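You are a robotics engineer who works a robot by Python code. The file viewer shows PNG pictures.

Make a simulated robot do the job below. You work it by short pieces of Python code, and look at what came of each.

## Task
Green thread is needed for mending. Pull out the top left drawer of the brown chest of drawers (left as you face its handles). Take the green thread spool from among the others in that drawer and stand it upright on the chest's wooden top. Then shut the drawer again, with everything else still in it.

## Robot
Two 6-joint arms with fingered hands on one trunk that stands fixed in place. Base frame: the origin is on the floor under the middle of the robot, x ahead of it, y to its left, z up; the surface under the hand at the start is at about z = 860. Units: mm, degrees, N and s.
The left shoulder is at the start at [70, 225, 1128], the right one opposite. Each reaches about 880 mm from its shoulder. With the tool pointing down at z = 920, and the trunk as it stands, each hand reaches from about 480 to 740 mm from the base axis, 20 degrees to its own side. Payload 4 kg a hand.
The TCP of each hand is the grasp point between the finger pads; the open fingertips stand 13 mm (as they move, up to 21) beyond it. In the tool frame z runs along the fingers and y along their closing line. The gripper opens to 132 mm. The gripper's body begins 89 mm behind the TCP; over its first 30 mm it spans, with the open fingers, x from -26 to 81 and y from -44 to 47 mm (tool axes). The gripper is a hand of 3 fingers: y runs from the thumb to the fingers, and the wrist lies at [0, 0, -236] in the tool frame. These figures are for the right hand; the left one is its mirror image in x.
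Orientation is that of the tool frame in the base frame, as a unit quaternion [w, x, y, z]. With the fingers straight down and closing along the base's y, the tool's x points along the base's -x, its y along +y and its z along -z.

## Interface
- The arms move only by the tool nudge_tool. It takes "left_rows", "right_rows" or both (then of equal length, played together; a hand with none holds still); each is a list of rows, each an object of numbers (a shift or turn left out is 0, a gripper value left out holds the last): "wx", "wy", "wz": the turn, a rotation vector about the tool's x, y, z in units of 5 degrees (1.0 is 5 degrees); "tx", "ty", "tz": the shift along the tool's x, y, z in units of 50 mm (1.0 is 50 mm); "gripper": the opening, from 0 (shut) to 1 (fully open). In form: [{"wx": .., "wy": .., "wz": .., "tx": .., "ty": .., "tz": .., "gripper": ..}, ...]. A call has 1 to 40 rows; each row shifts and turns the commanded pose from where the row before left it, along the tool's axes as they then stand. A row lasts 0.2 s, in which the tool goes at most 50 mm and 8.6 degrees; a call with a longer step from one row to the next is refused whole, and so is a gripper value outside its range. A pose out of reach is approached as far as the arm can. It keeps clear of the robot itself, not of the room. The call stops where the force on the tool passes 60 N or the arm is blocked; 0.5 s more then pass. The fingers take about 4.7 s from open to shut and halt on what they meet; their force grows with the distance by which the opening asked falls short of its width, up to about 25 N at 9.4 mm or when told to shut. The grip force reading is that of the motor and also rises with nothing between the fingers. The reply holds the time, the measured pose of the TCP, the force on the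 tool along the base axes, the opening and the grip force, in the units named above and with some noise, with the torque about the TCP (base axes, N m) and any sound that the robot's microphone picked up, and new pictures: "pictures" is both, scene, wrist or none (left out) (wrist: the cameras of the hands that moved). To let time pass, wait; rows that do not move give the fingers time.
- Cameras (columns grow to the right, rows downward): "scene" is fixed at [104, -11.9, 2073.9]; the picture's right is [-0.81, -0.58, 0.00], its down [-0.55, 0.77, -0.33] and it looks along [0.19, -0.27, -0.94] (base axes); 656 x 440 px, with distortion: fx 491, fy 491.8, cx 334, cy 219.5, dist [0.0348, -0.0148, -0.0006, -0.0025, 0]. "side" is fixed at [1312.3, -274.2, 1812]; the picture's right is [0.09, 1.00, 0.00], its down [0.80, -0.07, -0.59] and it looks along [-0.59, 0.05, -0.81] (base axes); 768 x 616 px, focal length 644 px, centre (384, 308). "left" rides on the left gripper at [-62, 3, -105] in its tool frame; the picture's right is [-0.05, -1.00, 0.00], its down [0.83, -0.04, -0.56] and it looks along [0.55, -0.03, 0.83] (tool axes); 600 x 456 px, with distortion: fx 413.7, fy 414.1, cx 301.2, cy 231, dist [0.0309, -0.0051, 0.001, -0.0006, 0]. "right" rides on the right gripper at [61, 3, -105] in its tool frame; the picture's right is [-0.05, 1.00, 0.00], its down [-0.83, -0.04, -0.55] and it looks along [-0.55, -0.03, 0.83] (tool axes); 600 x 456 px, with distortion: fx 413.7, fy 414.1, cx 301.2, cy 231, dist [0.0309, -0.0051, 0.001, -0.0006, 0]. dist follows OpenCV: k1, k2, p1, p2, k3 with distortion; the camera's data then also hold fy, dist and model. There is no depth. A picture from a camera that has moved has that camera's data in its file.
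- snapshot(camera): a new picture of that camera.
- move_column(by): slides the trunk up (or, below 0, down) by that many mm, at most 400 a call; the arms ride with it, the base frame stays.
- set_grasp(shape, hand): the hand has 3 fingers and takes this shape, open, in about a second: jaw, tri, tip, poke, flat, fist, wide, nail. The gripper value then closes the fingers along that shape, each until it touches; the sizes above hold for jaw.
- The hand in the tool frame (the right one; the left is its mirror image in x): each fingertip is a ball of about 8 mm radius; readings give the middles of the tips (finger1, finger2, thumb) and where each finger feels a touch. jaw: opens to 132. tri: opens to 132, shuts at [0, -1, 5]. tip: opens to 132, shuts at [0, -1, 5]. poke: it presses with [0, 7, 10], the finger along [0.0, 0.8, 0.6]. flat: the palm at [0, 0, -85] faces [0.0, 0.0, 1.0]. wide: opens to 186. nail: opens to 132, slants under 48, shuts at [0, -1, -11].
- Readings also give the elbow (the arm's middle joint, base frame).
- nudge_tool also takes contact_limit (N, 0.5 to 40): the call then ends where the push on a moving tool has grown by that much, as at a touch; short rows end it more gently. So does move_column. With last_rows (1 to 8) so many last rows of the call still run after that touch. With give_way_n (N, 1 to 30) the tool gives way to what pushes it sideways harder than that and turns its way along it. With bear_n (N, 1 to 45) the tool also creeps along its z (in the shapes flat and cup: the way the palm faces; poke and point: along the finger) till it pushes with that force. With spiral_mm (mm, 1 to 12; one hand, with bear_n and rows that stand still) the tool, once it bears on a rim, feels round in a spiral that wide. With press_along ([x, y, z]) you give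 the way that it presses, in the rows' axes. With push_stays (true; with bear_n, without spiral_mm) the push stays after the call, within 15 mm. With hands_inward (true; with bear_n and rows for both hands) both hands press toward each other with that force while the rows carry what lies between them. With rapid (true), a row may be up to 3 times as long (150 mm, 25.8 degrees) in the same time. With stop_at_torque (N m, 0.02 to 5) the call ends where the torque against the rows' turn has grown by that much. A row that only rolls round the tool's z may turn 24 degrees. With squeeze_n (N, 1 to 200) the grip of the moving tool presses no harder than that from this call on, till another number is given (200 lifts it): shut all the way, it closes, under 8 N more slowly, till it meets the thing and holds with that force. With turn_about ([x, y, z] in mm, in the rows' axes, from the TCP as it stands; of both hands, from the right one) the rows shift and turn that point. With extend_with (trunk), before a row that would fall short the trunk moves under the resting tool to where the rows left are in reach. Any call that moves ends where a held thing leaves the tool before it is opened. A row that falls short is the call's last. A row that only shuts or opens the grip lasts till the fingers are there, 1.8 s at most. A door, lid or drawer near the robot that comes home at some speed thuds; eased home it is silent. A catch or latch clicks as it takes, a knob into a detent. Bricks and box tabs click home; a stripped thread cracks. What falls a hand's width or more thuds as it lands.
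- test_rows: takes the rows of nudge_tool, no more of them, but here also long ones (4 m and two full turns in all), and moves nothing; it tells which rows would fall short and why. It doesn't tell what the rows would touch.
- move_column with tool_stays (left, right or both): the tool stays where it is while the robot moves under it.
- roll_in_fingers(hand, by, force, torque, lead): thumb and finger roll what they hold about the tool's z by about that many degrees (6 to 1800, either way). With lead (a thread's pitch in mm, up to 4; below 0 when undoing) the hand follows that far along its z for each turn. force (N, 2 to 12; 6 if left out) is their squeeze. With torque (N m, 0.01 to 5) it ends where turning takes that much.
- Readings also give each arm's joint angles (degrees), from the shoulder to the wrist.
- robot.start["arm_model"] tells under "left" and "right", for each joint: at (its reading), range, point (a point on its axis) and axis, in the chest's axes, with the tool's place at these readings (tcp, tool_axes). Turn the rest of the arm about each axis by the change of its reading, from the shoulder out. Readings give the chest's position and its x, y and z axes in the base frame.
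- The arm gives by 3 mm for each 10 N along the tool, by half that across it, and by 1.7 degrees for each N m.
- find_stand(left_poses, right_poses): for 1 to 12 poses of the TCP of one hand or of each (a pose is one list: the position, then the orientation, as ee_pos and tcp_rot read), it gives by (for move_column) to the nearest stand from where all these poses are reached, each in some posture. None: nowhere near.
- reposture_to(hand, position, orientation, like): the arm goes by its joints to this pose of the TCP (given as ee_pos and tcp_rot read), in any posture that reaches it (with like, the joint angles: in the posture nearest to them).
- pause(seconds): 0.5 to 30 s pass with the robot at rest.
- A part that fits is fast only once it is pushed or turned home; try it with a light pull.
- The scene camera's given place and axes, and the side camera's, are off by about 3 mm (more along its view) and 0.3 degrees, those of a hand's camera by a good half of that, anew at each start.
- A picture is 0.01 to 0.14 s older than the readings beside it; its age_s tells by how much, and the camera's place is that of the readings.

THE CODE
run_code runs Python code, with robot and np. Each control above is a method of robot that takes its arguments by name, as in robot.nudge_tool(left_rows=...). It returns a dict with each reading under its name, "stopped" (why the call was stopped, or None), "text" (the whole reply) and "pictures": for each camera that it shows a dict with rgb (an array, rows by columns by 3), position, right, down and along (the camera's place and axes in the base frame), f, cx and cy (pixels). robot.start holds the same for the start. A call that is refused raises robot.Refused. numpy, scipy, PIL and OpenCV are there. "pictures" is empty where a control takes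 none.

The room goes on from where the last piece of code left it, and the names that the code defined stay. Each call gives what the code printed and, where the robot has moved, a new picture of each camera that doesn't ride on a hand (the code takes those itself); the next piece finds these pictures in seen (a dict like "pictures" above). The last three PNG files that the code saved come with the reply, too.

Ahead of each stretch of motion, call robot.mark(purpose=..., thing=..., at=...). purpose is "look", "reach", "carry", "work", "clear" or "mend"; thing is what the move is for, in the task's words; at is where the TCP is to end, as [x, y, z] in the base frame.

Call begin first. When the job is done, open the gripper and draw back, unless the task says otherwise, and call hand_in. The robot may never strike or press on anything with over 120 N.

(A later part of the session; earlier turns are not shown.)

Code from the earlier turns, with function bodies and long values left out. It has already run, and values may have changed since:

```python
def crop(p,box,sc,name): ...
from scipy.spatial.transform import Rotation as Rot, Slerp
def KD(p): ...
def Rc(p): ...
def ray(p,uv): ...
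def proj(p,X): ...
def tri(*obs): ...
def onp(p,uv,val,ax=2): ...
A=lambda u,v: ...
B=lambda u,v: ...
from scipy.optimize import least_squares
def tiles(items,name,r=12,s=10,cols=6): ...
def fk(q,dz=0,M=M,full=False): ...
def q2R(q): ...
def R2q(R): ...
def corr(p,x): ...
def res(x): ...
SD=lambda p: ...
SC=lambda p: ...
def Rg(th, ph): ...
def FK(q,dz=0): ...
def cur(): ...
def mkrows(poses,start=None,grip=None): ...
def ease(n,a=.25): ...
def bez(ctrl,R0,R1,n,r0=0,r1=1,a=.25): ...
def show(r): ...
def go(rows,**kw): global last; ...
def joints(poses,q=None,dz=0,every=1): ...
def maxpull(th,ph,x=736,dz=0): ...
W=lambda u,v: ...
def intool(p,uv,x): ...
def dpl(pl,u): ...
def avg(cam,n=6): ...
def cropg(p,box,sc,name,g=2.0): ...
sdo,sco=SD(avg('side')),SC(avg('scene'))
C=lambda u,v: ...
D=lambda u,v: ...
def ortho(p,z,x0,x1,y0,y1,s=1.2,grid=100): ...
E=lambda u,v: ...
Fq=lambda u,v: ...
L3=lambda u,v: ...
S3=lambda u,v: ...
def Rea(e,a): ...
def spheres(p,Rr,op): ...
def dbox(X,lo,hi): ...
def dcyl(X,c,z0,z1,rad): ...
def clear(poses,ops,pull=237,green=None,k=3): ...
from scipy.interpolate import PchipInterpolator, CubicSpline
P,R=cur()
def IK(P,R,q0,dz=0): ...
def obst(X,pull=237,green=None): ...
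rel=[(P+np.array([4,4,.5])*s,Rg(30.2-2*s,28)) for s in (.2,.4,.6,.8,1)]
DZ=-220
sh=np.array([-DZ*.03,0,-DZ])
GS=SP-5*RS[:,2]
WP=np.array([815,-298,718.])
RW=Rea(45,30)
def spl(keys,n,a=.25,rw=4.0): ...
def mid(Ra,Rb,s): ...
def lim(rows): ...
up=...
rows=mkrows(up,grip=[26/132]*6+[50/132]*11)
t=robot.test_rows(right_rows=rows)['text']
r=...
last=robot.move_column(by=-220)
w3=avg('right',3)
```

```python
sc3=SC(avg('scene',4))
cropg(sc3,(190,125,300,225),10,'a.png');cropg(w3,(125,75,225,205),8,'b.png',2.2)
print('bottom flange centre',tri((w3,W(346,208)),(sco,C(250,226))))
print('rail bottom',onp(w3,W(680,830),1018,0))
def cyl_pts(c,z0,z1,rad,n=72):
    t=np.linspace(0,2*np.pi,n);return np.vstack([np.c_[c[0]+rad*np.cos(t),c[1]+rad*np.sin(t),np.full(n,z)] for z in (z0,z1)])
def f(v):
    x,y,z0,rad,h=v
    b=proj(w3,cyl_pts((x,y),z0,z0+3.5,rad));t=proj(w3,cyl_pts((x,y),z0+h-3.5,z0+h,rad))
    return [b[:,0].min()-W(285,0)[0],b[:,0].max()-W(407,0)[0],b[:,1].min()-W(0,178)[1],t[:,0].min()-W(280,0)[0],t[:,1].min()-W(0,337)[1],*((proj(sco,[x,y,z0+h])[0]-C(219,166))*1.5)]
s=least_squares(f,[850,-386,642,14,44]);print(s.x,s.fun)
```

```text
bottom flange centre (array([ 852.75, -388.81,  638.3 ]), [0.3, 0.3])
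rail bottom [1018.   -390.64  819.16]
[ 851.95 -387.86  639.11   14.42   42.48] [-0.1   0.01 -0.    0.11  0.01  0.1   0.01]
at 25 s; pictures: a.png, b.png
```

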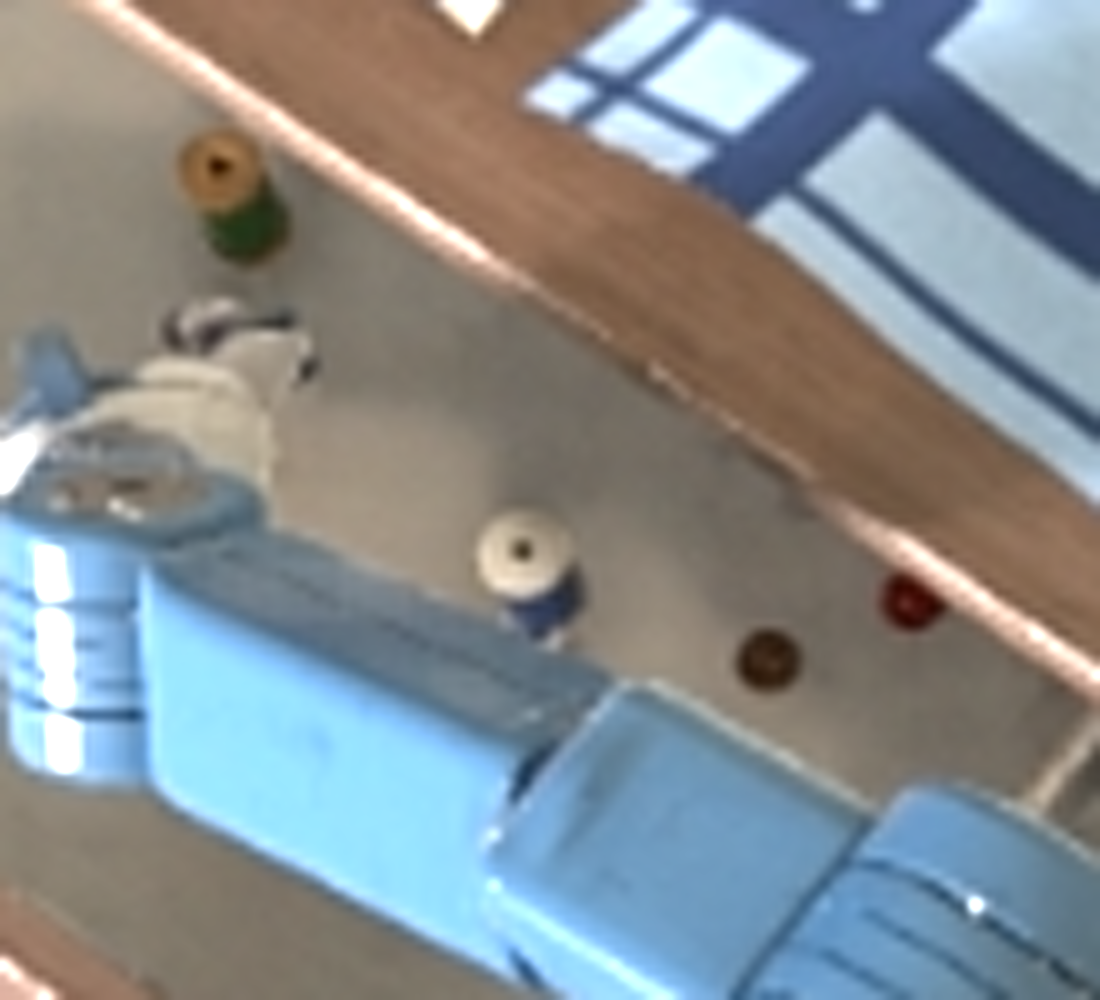

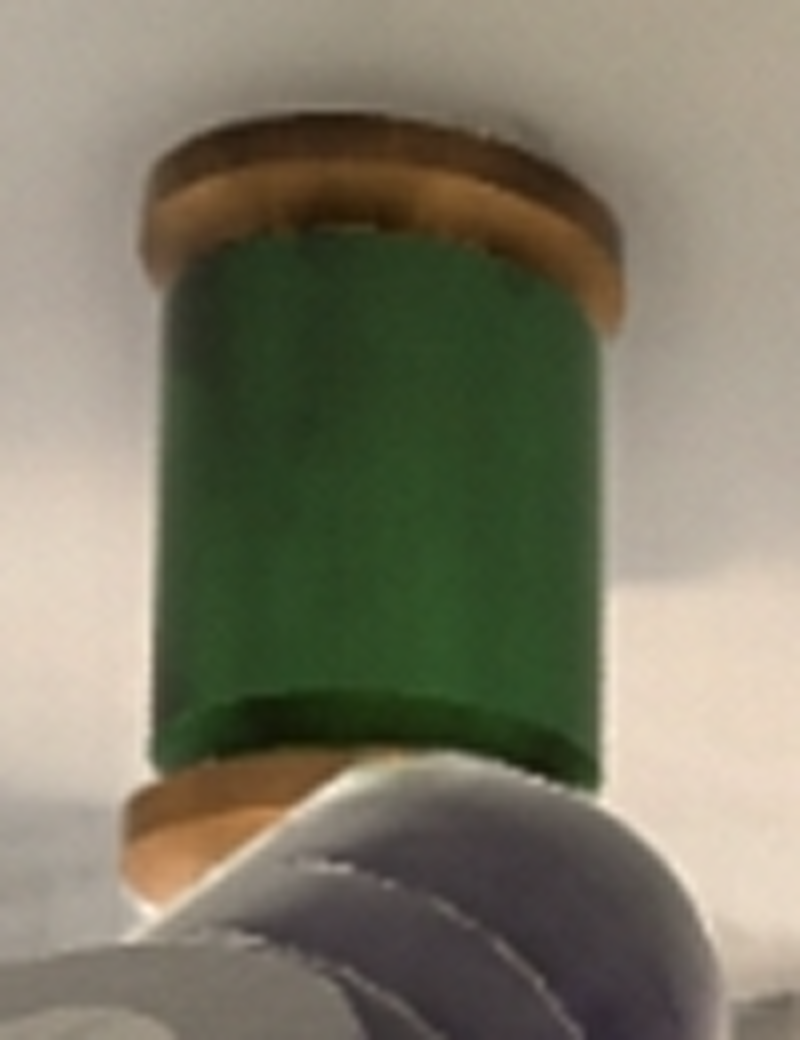

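```python
SP=np.array([852,-388,663.5]);RS=Rea(39,33);GS=SP-4.7*RS[:,2]
inn=spl([cur(),(GS+[-16,16,30],Rea(41,33)),(GS,RS)],10)
clear(inn,50,pull=238,green=[852,-388,639]);joints(inn,None,DZ,2)
rows=mkrows(inn);t=robot.test_rows(right_rows=rows)['text'];print(t,lim(rows))
if t.startswith('every'):
    r=go(rows,contact_limit=5);w4=avg('right',3);cropg(w4,(0,0,600,456),2,'a.png',1.8)
    print(GS,np.degrees(Rot.from_matrix(cur()[1]@RS.T).as_rotvec()))
```

```text
0 [ 823. -301.  716.] 50 front/wrist:30 floor/fing:54 green/thumb:56
1 [ 823. -310.  715.] 50 front/wrist:35 green/thumb:50 top/body:52
2 [ 824. -325.  714.] 50 green/thumb:40 top/body:41 front/wrist:43
3 [ 825. -339.  711.] 50 green/thumb:32 top/body:33 floor/fing:49
4 [ 828. -353.  706.] 50 green/thumb:24 top/brk:26 carcass/body:42
5 [ 832. -366.  699.] 50 green/thumb:18 top/brk:21 carcass/body:36
6 [ 837. -376.  689.] 50 green/thumb:14 top/wrist:22 floor/fing:27
7 [ 843. -383.  677.] 50 green/fing:11 floor/fing:15 top/wrist:19
8 [ 848. -385.  669.] 50 floor/fing:7 green/thumb:11 top/wrist:19
9 [ 849. -386.  666.] 50 floor/fing:4 green/thumb:11 top/wrist:19
0 [ 823. -301.  716.] [118.  -1.   0.  58. 130.  27. 160.] 0.0
2 [ 824. -325.  714.] [117.   1.   0.  57. 126.  26. 163.] 0.0
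4 [ 828. -353.  706.] [115.   4.   0.  55. 121.  26. 166.] 0.0
6 [ 837. -376.  689.] [110.   6.   0.  51. 116.  25. 169.] 0.0
8 [ 848. -385.  669.] [105.   6.   0.  44. 117.  24. 168.] 0.0
9 [ 849. -386.  666.] [104.   6.   0.  43. 117.  24. 168.] 0.0
every row is in reach
right fingertips at the last pose, as now bent (base frame): [[865.0, -358.0, 651.0], [877.0, -365.0, 671.0], [833.0, -417.0, 662.0]] (np.float64(15.31949170827441), np.float64(1.154923438749504))
time_s: 29.6
right_ee_pos: [849.4, -386.0, 664.6]
right_tcp_rot: [0.41, 0.259, 0.866, -0.121]
right_ft_force: [0.2, 0.5, 1.1]
right_wrist_torque: [0.03, 0.0, -0.03]
right_opening: 49.7
right_grasp_force: 0.0
right_shape: jaw
right_fingertips: [[11.2, 33.3, 4.7], [-11.6, 32.4, 5.6], [-0.1, -34.6, 4.1]]
right_touch: [[16.5, 33.1, 14.8], -, -]
right_joint angles: [103.5, 6.1, 0.0, 42.2, 118.7, 24.7, 166.0]
right_elbow: [388.1, -261.2, 953.1]
right joints allow a turn about the tool's z of: [10.0, -330.0]
trunk travel left (down, up): [-441.0, 399.0]
chest position: [16.9, 0.2, 908.5]
chest axes: [[0.9998, 0.0, -0.0192], [0.0, 1.0, 0.0], [0.0192, 0.0, 0.9998]]
[ 848.94 -386.01  666.46] [ 0.34  0.23 -0.22]
at 30 s; pictures: scene, side, a.png
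```

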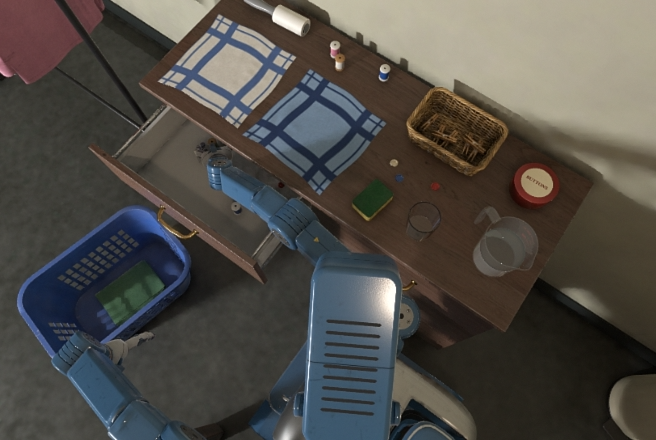

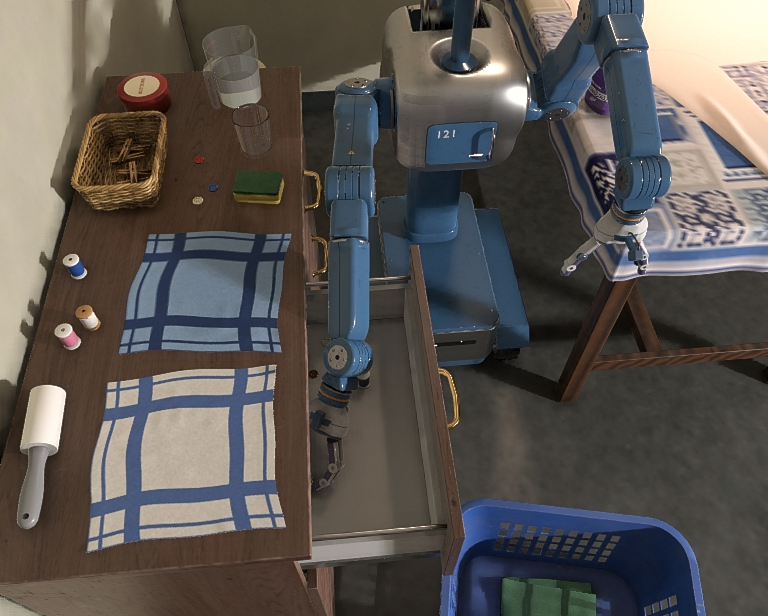

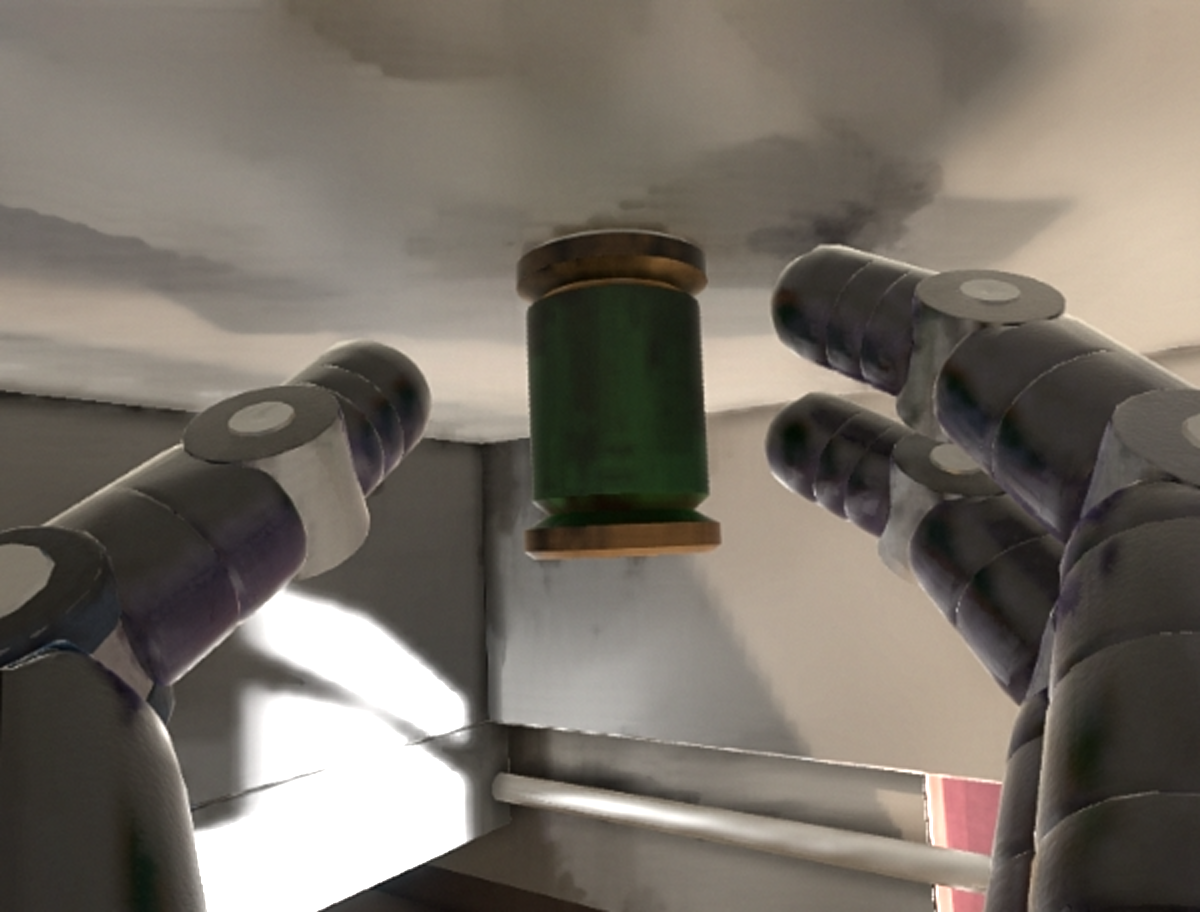

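```python
def f(v):
    x,y,z0,rad,h=v
    b=proj(w3,cyl_pts((x,y),z0,z0+3.5,rad));t=proj(w3,cyl_pts((x,y),z0+h-3.5,z0+h,rad))
    o=[b[:,0].min()-W(285,0)[0],b[:,0].max()-W(407,0)[0],b[:,1].min()-W(0,178)[1],t[:,0].min()-W(280,0)[0],t[:,1].min()-W(0,337)[1],*((proj(sco,[x,y,z0+h])[0]-C(219,166))*3)]
    b=proj(w4,cyl_pts((x,y),z0,z0+3.5,rad));t=proj(w4,cyl_pts((x,y),z0+h-3.5,z0+h,rad))
    return o+[b[:,0].min()-W(517,0)[0],b[:,0].max()-W(707,0)[0],b[:,1].min()-W(0,229)[1],t[:,0].min()-W(525,0)[0],t[:,0].max()-W(721,0)[0],t[:,1].max()-W(0,559)[1]]
s=least_squares(f,[850,-386,642,14,44]);print(s.x,s.fun);SPF=s.x
P,R=cur()
tips=np.array(last['right_fingertips'])@R.T+P;print(tips)
fw=np.array([R[0,2],R[1,2],0]);fw/=np.linalg.norm(fw);lat=np.array([-fw[1],fw[0],0])
c=np.r_[s.x[:3]]
print('tips rel. spool foot (fwd,lat,up)',(tips-c)@np.array([fw,lat,[0,0,1]]).T)
print('tips px',proj(w4,tips)*2+1)
```

```text
[ 848.13 -383.74  642.84   13.91   42.21] [-0.27 -0.54  1.57 -0.13  3.49 -0.33  3.2  -0.32  0.19 -0.86 -0.14  0.44
 -1.73]
[[ 864.76 -356.21  653.05]
 [ 876.92 -365.31  670.1 ]
 [ 833.15 -416.71  661.98]]
tips rel. spool foot (fwd,lat,up) [[ -1.1   32.14  10.22]
 [ 14.06  31.16  27.27]
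 [  5.45 -35.8   19.14]]
tips px [[837.57 318.49]
 [815.16 448.87]
 [383.44 408.97]]
at 30 s; pictures: none, as the robot has not moved
```

```python
d=-3.5*fw+1.8*lat+np.array([0,0,3.0])
rows=mkrows([(P+d*.6,R),(P+d,R)],grip=0)+[dict(gripper=0)]*2
r=go(rows,squeeze_n=6)
w5=avg('right',3);cropg(w5,(0,0,600,456),2,'a.png',1.8)
```

```text
time_s: 30.9
right_ee_pos: [848.0, -383.5, 666.0]
right_tcp_rot: [0.41, 0.259, 0.866, -0.121]
right_ft_force: [1.0, -0.3, 0.3]
right_mean force: [0.2, 0.19, -0.29]
right_wrist_torque: [-0.05, 0.0, -0.02]
right_opening: 19.5
right_grasp_force: 0.0
right_shape: jaw
right_fingertips: [[12.1, 18.5, 4.6], [-12.2, 18.5, 4.5], [0.0, -19.4, 3.9]]
right_joint angles: [104.4, 5.9, 0.0, 43.6, 117.6, 24.7, 167.4]
right_elbow: [388.5, -260.1, 958.6]
right joints allow a turn about the tool's z of: [10.0, -330.0]
trunk travel left (down, up): [-441.0, 399.0]
chest position: [17.0, 0.1, 908.5]
chest axes: [[0.9998, 0.0, -0.0192], [0.0, 1.0, 0.0], [0.0192, 0.0, 0.9998]]
at 31 s; pictures: scene, side, a.png
```

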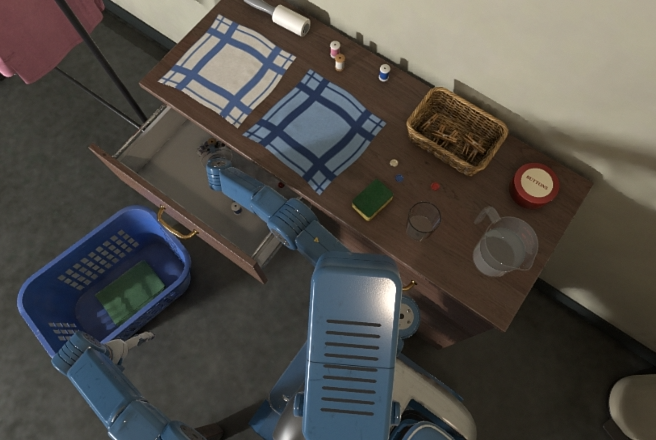

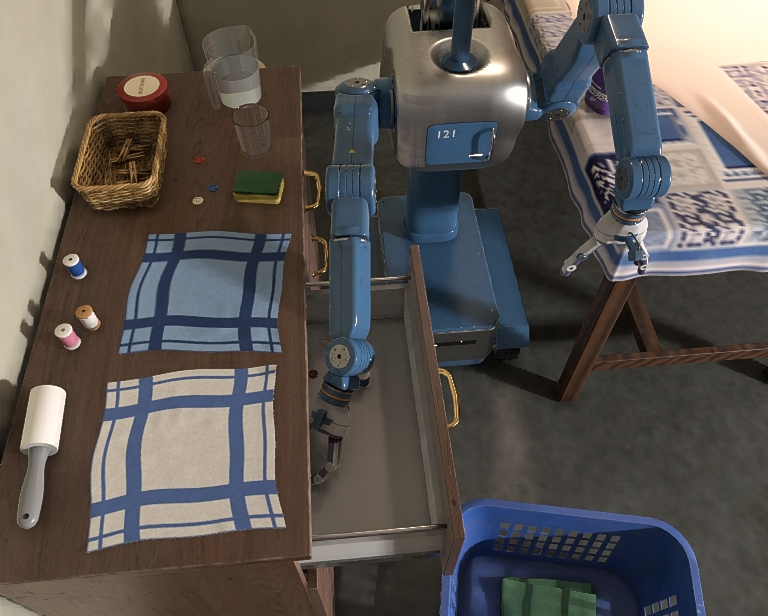

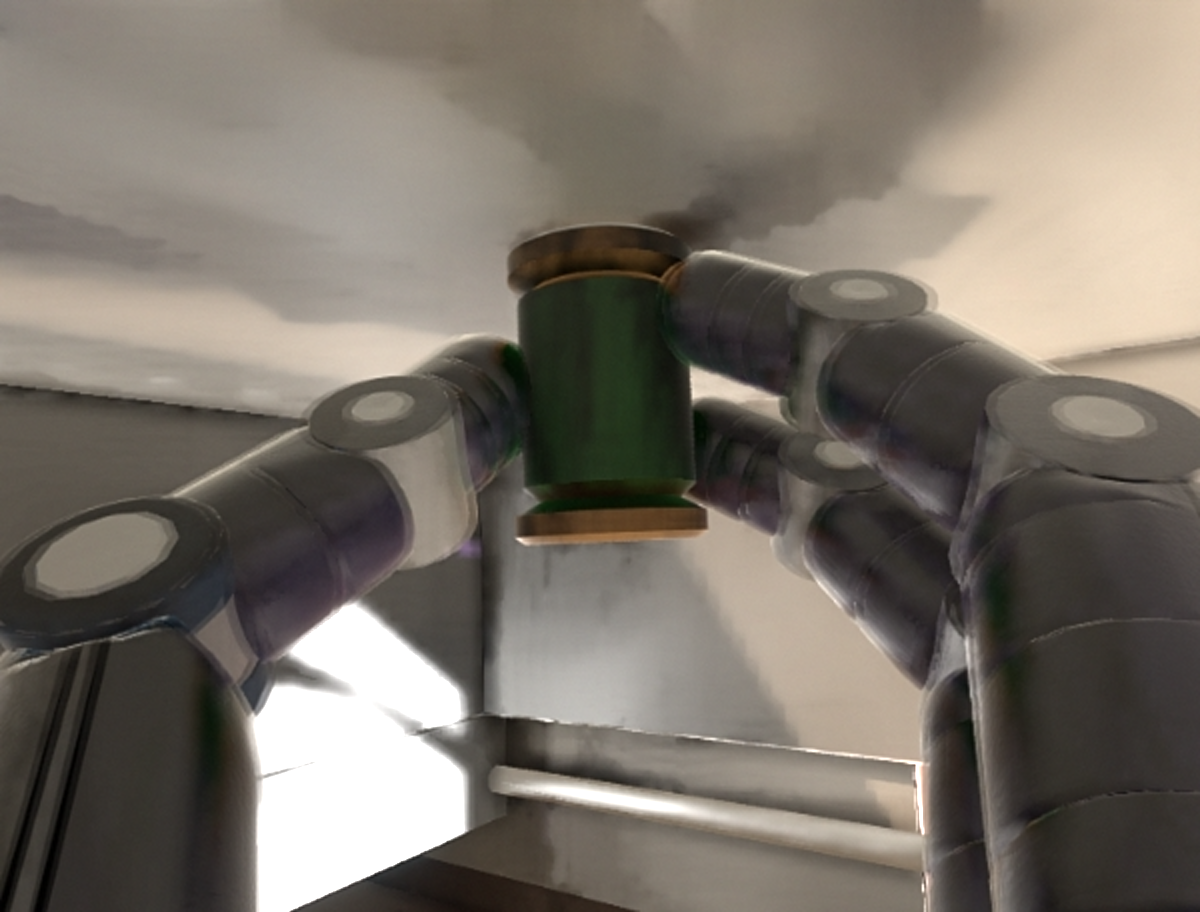

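```python
r=robot.snapshot(camera='right');print(r['text']);w5=r['pictures']['right'];cropg(w5,(0,0,600,456),2,'a.png',1.8)
```

```text
taken
at 31 s; pictures: a.png
```

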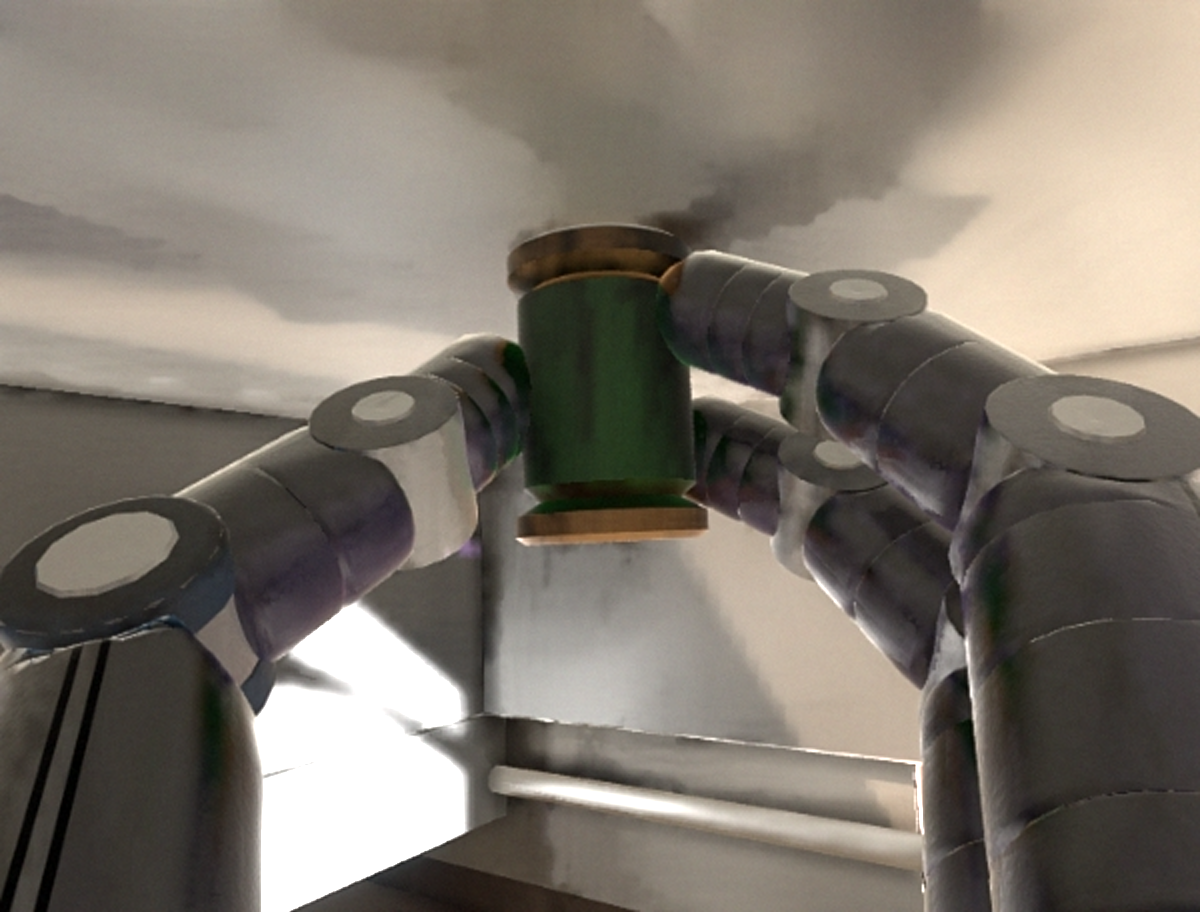

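```python
last=robot.pause(seconds=0.5);show(last)
P,R=cur();GRASP=(P.copy(),R.copy())
def yaw(Rr,d): return Rot.from_euler('z',-d,degrees=True).as_matrix()@Rr
EX=np.array([848,-305,700.]);REX=yaw(R,-5)
out=spl([(P,R),(P+[-1,4,14],R),(P+[-2,30,28],yaw(R,-1)),(EX,REX)],10)
clear(out,20,pull=238);q=joints(out,None,DZ,2)
sh=np.array([0,0,220.])
clear([(EX+sh*s,REX) for s in (.2,.4,.5,.6,.8,1)],20,pull=238)
PL=np.array([708,-712.]);RP=yaw(R,15);GP=np.r_[PL-4.5*RP[:2,2],858+P[2]-642]
car=spl([(EX+sh,REX),(np.array([822,-480,935.]),yaw(R,3)),(np.array([752,-645,928.]),yaw(R,11)),(GP+[2,5,22],RP),(GP+[0,0,9],RP)],19)
q=joints(car,q,0,2);clear(car[8:],20)
print(robot.test_rows(right_rows=mkrows(out+[(p-sh+[-4,0,0],r_) for p,r_ in car+[(GP,RP)]]))['text'])
w5=robot.snapshot(camera='right')['pictures']['right'];cropg(w5,(0,0,600,456),2,'a.png',1.8)
```

```text
stopped: None
time_s 31.6
right_ee_pos [848.0, -383.4, 666.0]
right_tcp_rot [0.41, 0.259, 0.866, -0.121]
right_ft_force [0.1, -0.5, 1.2]
right_mean force [0.04, -0.07, 0.33]
right_wrist_torque [0.03, 0.01, 0.02]
right_opening 12.6
right_grasp_force 6.0
right_shape jaw
right_fingertips [[11.4, 14.3, 5.2], [-11.3, 14.4, 4.4], [0.2, -16.2, 3.5]]
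right_touch [[14.2, 12.8, 14.3], [-9.4, 8.6, 1.4], [0.4, -7.6, 3.8]]
right_joint angles [104.4, 5.9, 0.0, 43.6, 117.6, 24.6, 167.4]
right_elbow [388.5, -260.1, 958.6]
chest position [17.0, 0.1, 908.5]
0 [ 848. -383.  669.] 20 floor/fing:6 top/wrist:21 blue1/cam:24
1 [ 847. -381.  676.] 20 floor/fing:14 top/wrist:21 blue1/cam:27
2 [ 847. -374.  686.] 20 floor/fing:24 top/wrist:26 blue1/cam:34
3 [ 846. -362.  691.] 20 floor/fing:29 top/brk:32 blue1/cam:41
4 [ 846. -350.  695.] 20 floor/fing:33 top/brk:38 blue1/cam:50
5 [ 846. -338.  697.] 20 floor/fing:35 front/wrist:40 top/brk:46
6 [ 847. -326.  699.] 20 front/wrist:31 floor/fing:37 top/body:54
7 [ 847. -314.  700.] 20 front/wrist:23 floor/fing:38 blue2/cam:57
8 [ 848. -307.  700.] 20 front/wrist:18 floor/fing:38 blue2/cam:58
9 [ 848. -305.  700.] 20 front/wrist:16 floor/fing:38 blue2/cam:58
0 [ 848. -383.  669.] [105.   6.   0.  44. 118.  25. 167.] 0.0
2 [ 847. -374.  686.] [108.   5.   0.  47. 118.  25. 168.] 0.0
4 [ 846. -350.  695.] [110.   3.   0.  49. 117.  26. 169.] 0.0
6 [ 847. -326.  699.] [111.   1.   0.  51. 117.  25. 170.] 0.0
8 [ 848. -307.  700.] [111.  -1.   0.  52. 117.  25. 170.] 0.0
9 [ 848. -305.  700.] [112.  -1.   0.  52. 117.  24. 170.] 0.0
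0 [ 848. -305.  744.] 20 front/wrist:36 top/body:50 carcass/thumb:58
1 [ 848. -305.  788.] 20 top/thumb:18 carcass/thumb:43 front/wrist:68
2 [ 848. -305.  810.] 20 top/thumb:15 carcass/thumb:43 front/cam:70
3 [ 848. -305.  832.] 20 top/thumb:15 carcass/thumb:46 front/cam:73
4 [ 848. -305.  876.] 20 top/thumb:29 carcass/thumb:64 front/cam:91
5 [ 848. -305.  920.] 20 top/thumb:59 carcass/thumb:92 front/cam:120
0 [ 848. -308.  920.] [112.  -0.   0.  54. 115.  24. 172.] 0.5
2 [ 846. -335.  924.] [113.   2.   0.  54. 115.  24. 171.] 0.0
4 [ 840. -387.  930.] [113.   7.   0.  54. 114.  23. 168.] 0.0
6 [ 829. -449.  934.] [114.  13.   0.  53. 114.  23. 165.] 0.0
8 [ 814. -511.  935.] [113.  19.   0.  51. 115.  22. 161.] 0.0
10 [ 791. -570.  933.] [114.  24.   0.  50. 115.  21. 158.] 0.0
12 [ 762. -626.  930.] [114.  30.   0.  50. 113.  20. 156.] 0.0
14 [ 729. -676.  921.] [115.  36.   0.  50. 109.  20. 158.] 0.0
16 [ 708. -705.  904.] [113.  39.   0.  50. 106.  18. 160.] 0.0
18 [ 706. -709.  891.] [111.  39.   0.  48. 107.  17. 160.] 0.0
0 [ 814. -511.  935.] 20 top/fing:54 carcass/fing:75 roller/thumb:208
1 [ 803. -541.  934.] 20 top/fing:53 carcass/fing:74 roller/thumb:179
2 [ 791. -570.  933.] 20 top/fing:52 carcass/fing:73 roller/thumb:151
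3 [ 777. -599.  932.] 20 top/fing:50 carcass/fing:71 roller/thumb:123
4 [ 762. -626.  930.] 20 top/fing:48 carcass/fing:69 roller/thumb:96
5 [ 747. -654.  927.] 20 top/fing:46 carcass/fing:67 roller/thumb:69
6 [ 729. -676.  921.] 20 top/fing:40 roller/thumb:52 carcass/fing:61
7 [ 715. -693.  913.] 20 top/fing:32 twhite/thumb:46 roller/thumb:47
8 [ 708. -705.  904.] 20 top/fing:22 twhite/thumb:30 tpink/thumb:36
9 [ 706. -708.  894.] 20 top/fing:13 twhite/thumb:22 tpink/thumb:29
10 [ 706. -709.  891.] 20 top/fing:10 twhite/thumb:19 tpink/thumb:28
every row is in reach
right fingertips at the last pose, as now bent (base frame): [[711.0, -697.0, 651.0], [720.0, -709.0, 669.0], [693.0, -722.0, 660.0]]
at 32 s; pictures: scene, side, a.png
```

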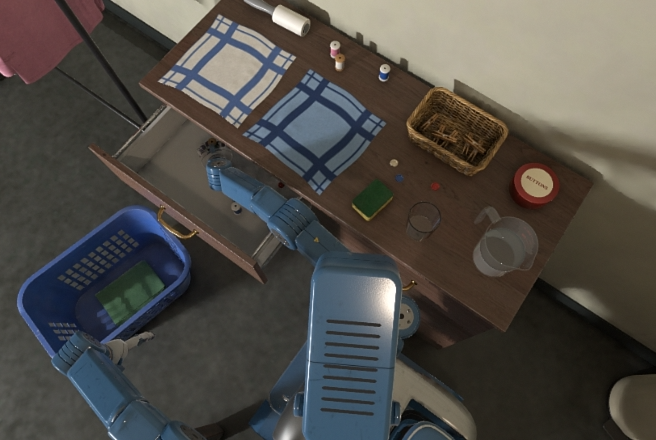

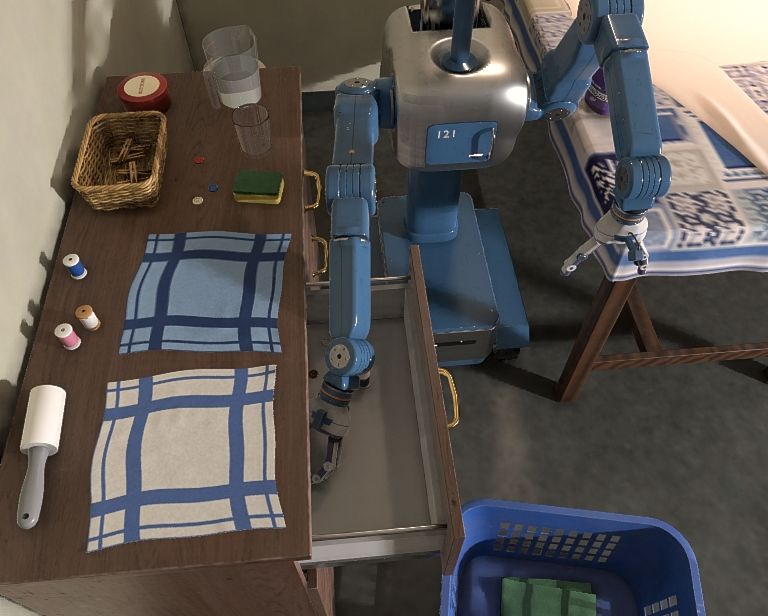

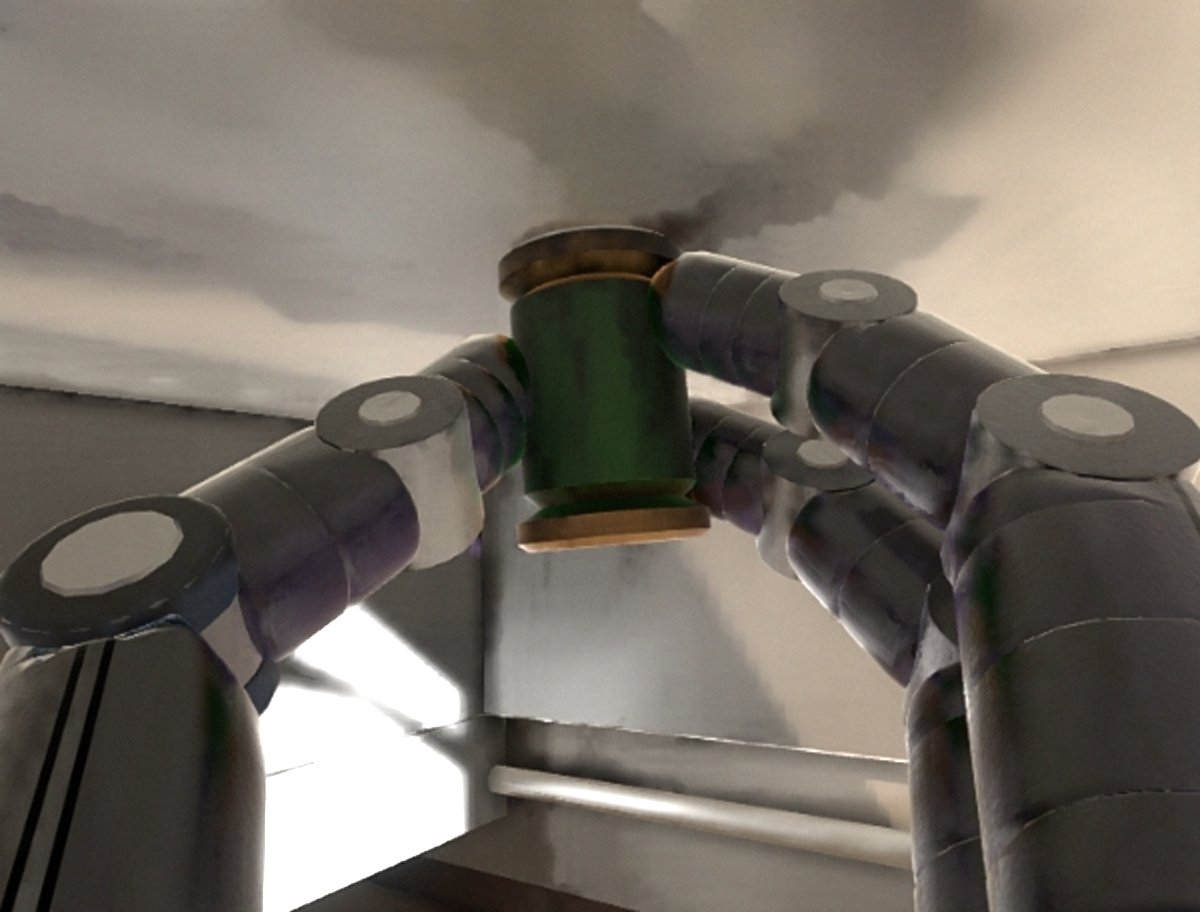

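```python
EX=np.array([852,-303,704.]);REX=yaw(R,-7)
out=spl([(P,R),(P+[-1,4,14],R),(P+[-1,30,29],yaw(R,-2)),(EX,REX)],9)
rows=mkrows(out);t=robot.test_rows(right_rows=rows)['text'];print(t)
robot.mark(purpose='carry',thing='green thread spool',at=GP.round().tolist())
if t.startswith('every'):
    r=go(rows,pictures='wrist');cropg(r['pictures']['right'],(0,0,600,456),2,'a.png',1.6)
```

```text
every row is in reach
right fingertips at the last pose, as now bent (base frame): [[854.0, -288.0, 693.0], [867.0, -295.0, 711.0], [847.0, -318.0, 703.0]]
time_s: 33.9
right_ee_pos: [852.2, -303.6, 705.5]
right_tcp_rot: [0.415, 0.205, 0.881, -0.095]
right_ft_force: [0.2, -0.9, 0.0]
right_wrist_torque: [0.03, 0.03, 0.01]
right_opening: 12.6
right_grasp_force: 6.5
right_shape: jaw
right_fingertips: [[11.4, 14.3, 5.2], [-11.3, 14.4, 4.4], [0.1, -13.8, 5.0]]
right_touch: [[13.8, 12.8, 14.0], [-10.2, 10.0, 1.2], [0.5, -7.8, 3.1]]
right_joint angles: [111.7, -0.2, 0.0, 51.3, 120.0, 23.0, 165.4]
right_elbow: [381.8, -222.1, 999.0]
right joints allow a turn about the tool's z of: [10.0, -330.0]
trunk travel left (down, up): [-441.0, 399.0]
chest position: [16.9, 0.1, 908.5]
chest axes: [[0.9998, 0.0, -0.0192], [0.0, 1.0, 0.0], [0.0192, 0.0, 0.9998]]
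at 34 s; pictures: scene, side, a.png
```

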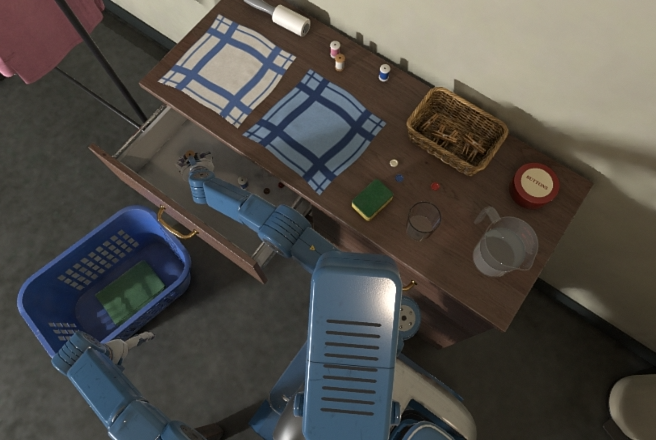

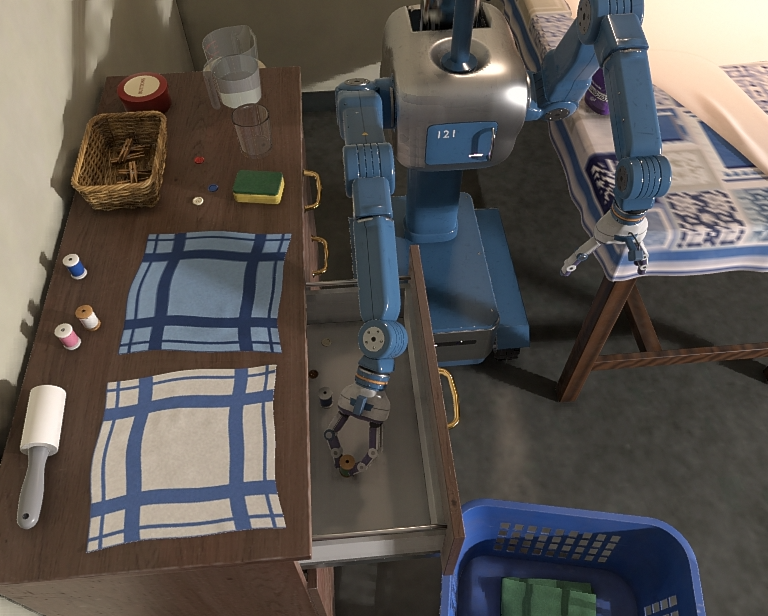

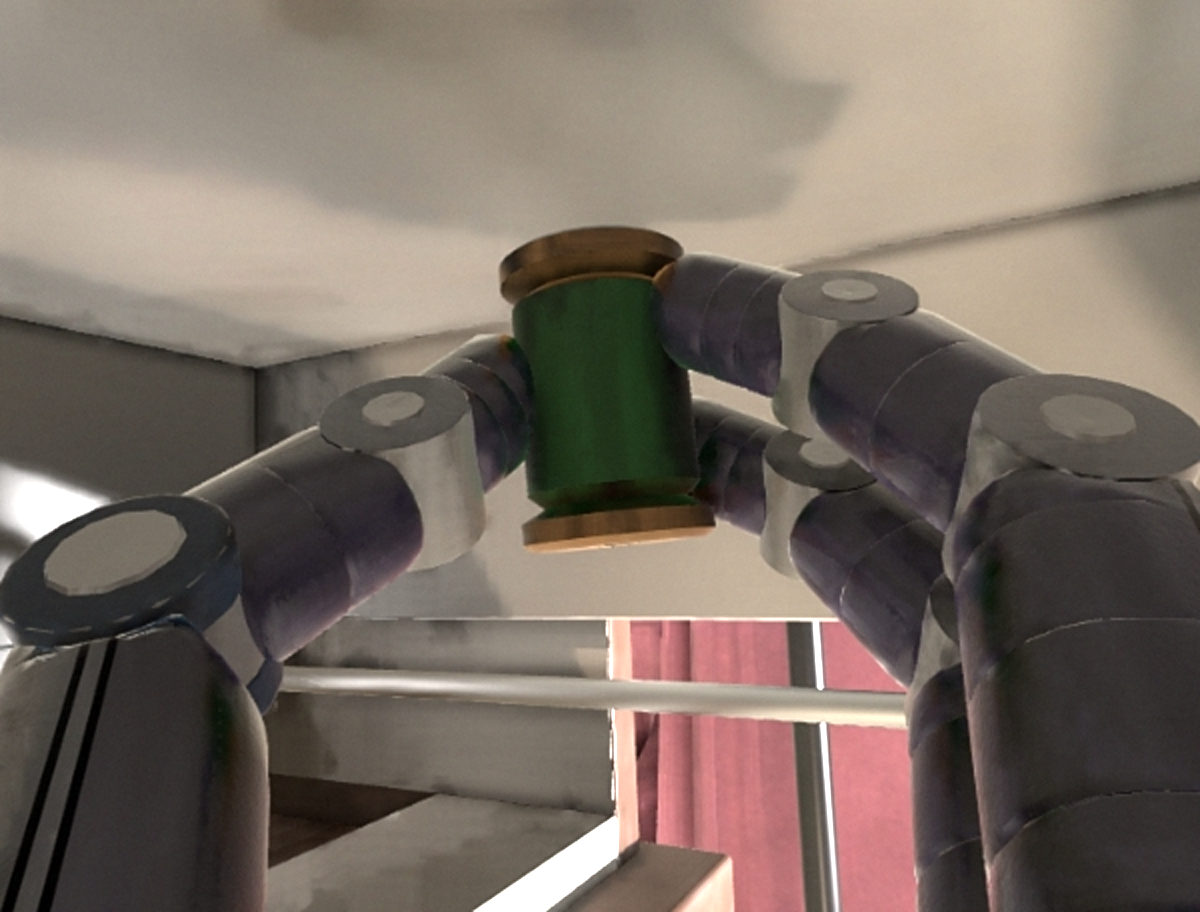

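```python
last=robot.move_column(by=220);show(last)
w6=avg('right',2);cropg(w6,(200,80,400,300),5,'a.png',1.4)
s6=SD(avg('side',3));u=proj(s6,cur()[0])[0].round().astype(int);cropg(s6,(u[0]-45,u[1]-50,u[0]+45,u[1]+40),10,'b.png',1.4)
```

```text
stopped: None
time_s 37.1
right_ee_pos [853.0, -302.5, 924.5]
right_tcp_rot [0.414, 0.205, 0.882, -0.095]
right_ft_force [0.2, 0.5, -0.1]
right_wrist_torque [0.01, -0.01, 0.02]
right_opening 12.6
right_grasp_force 5.6
right_shape jaw
right_fingertips [[11.4, 14.3, 5.2], [-11.3, 14.4, 4.4], [0.1, -13.8, 5.0]]
right_touch [[14.1, 12.8, 14.4], [-10.1, 9.3, 0.7], [-0.8, -8.0, 4.3]]
right_joint angles [112.7, -0.2, 0.0, 53.2, 118.4, 22.5, 167.3]
right_elbow [379.4, -226.6, 1223.4]
chest position [21.5, -0.7, 1126.6]
at 37 s; pictures: scene, side, a.png, b.png
```

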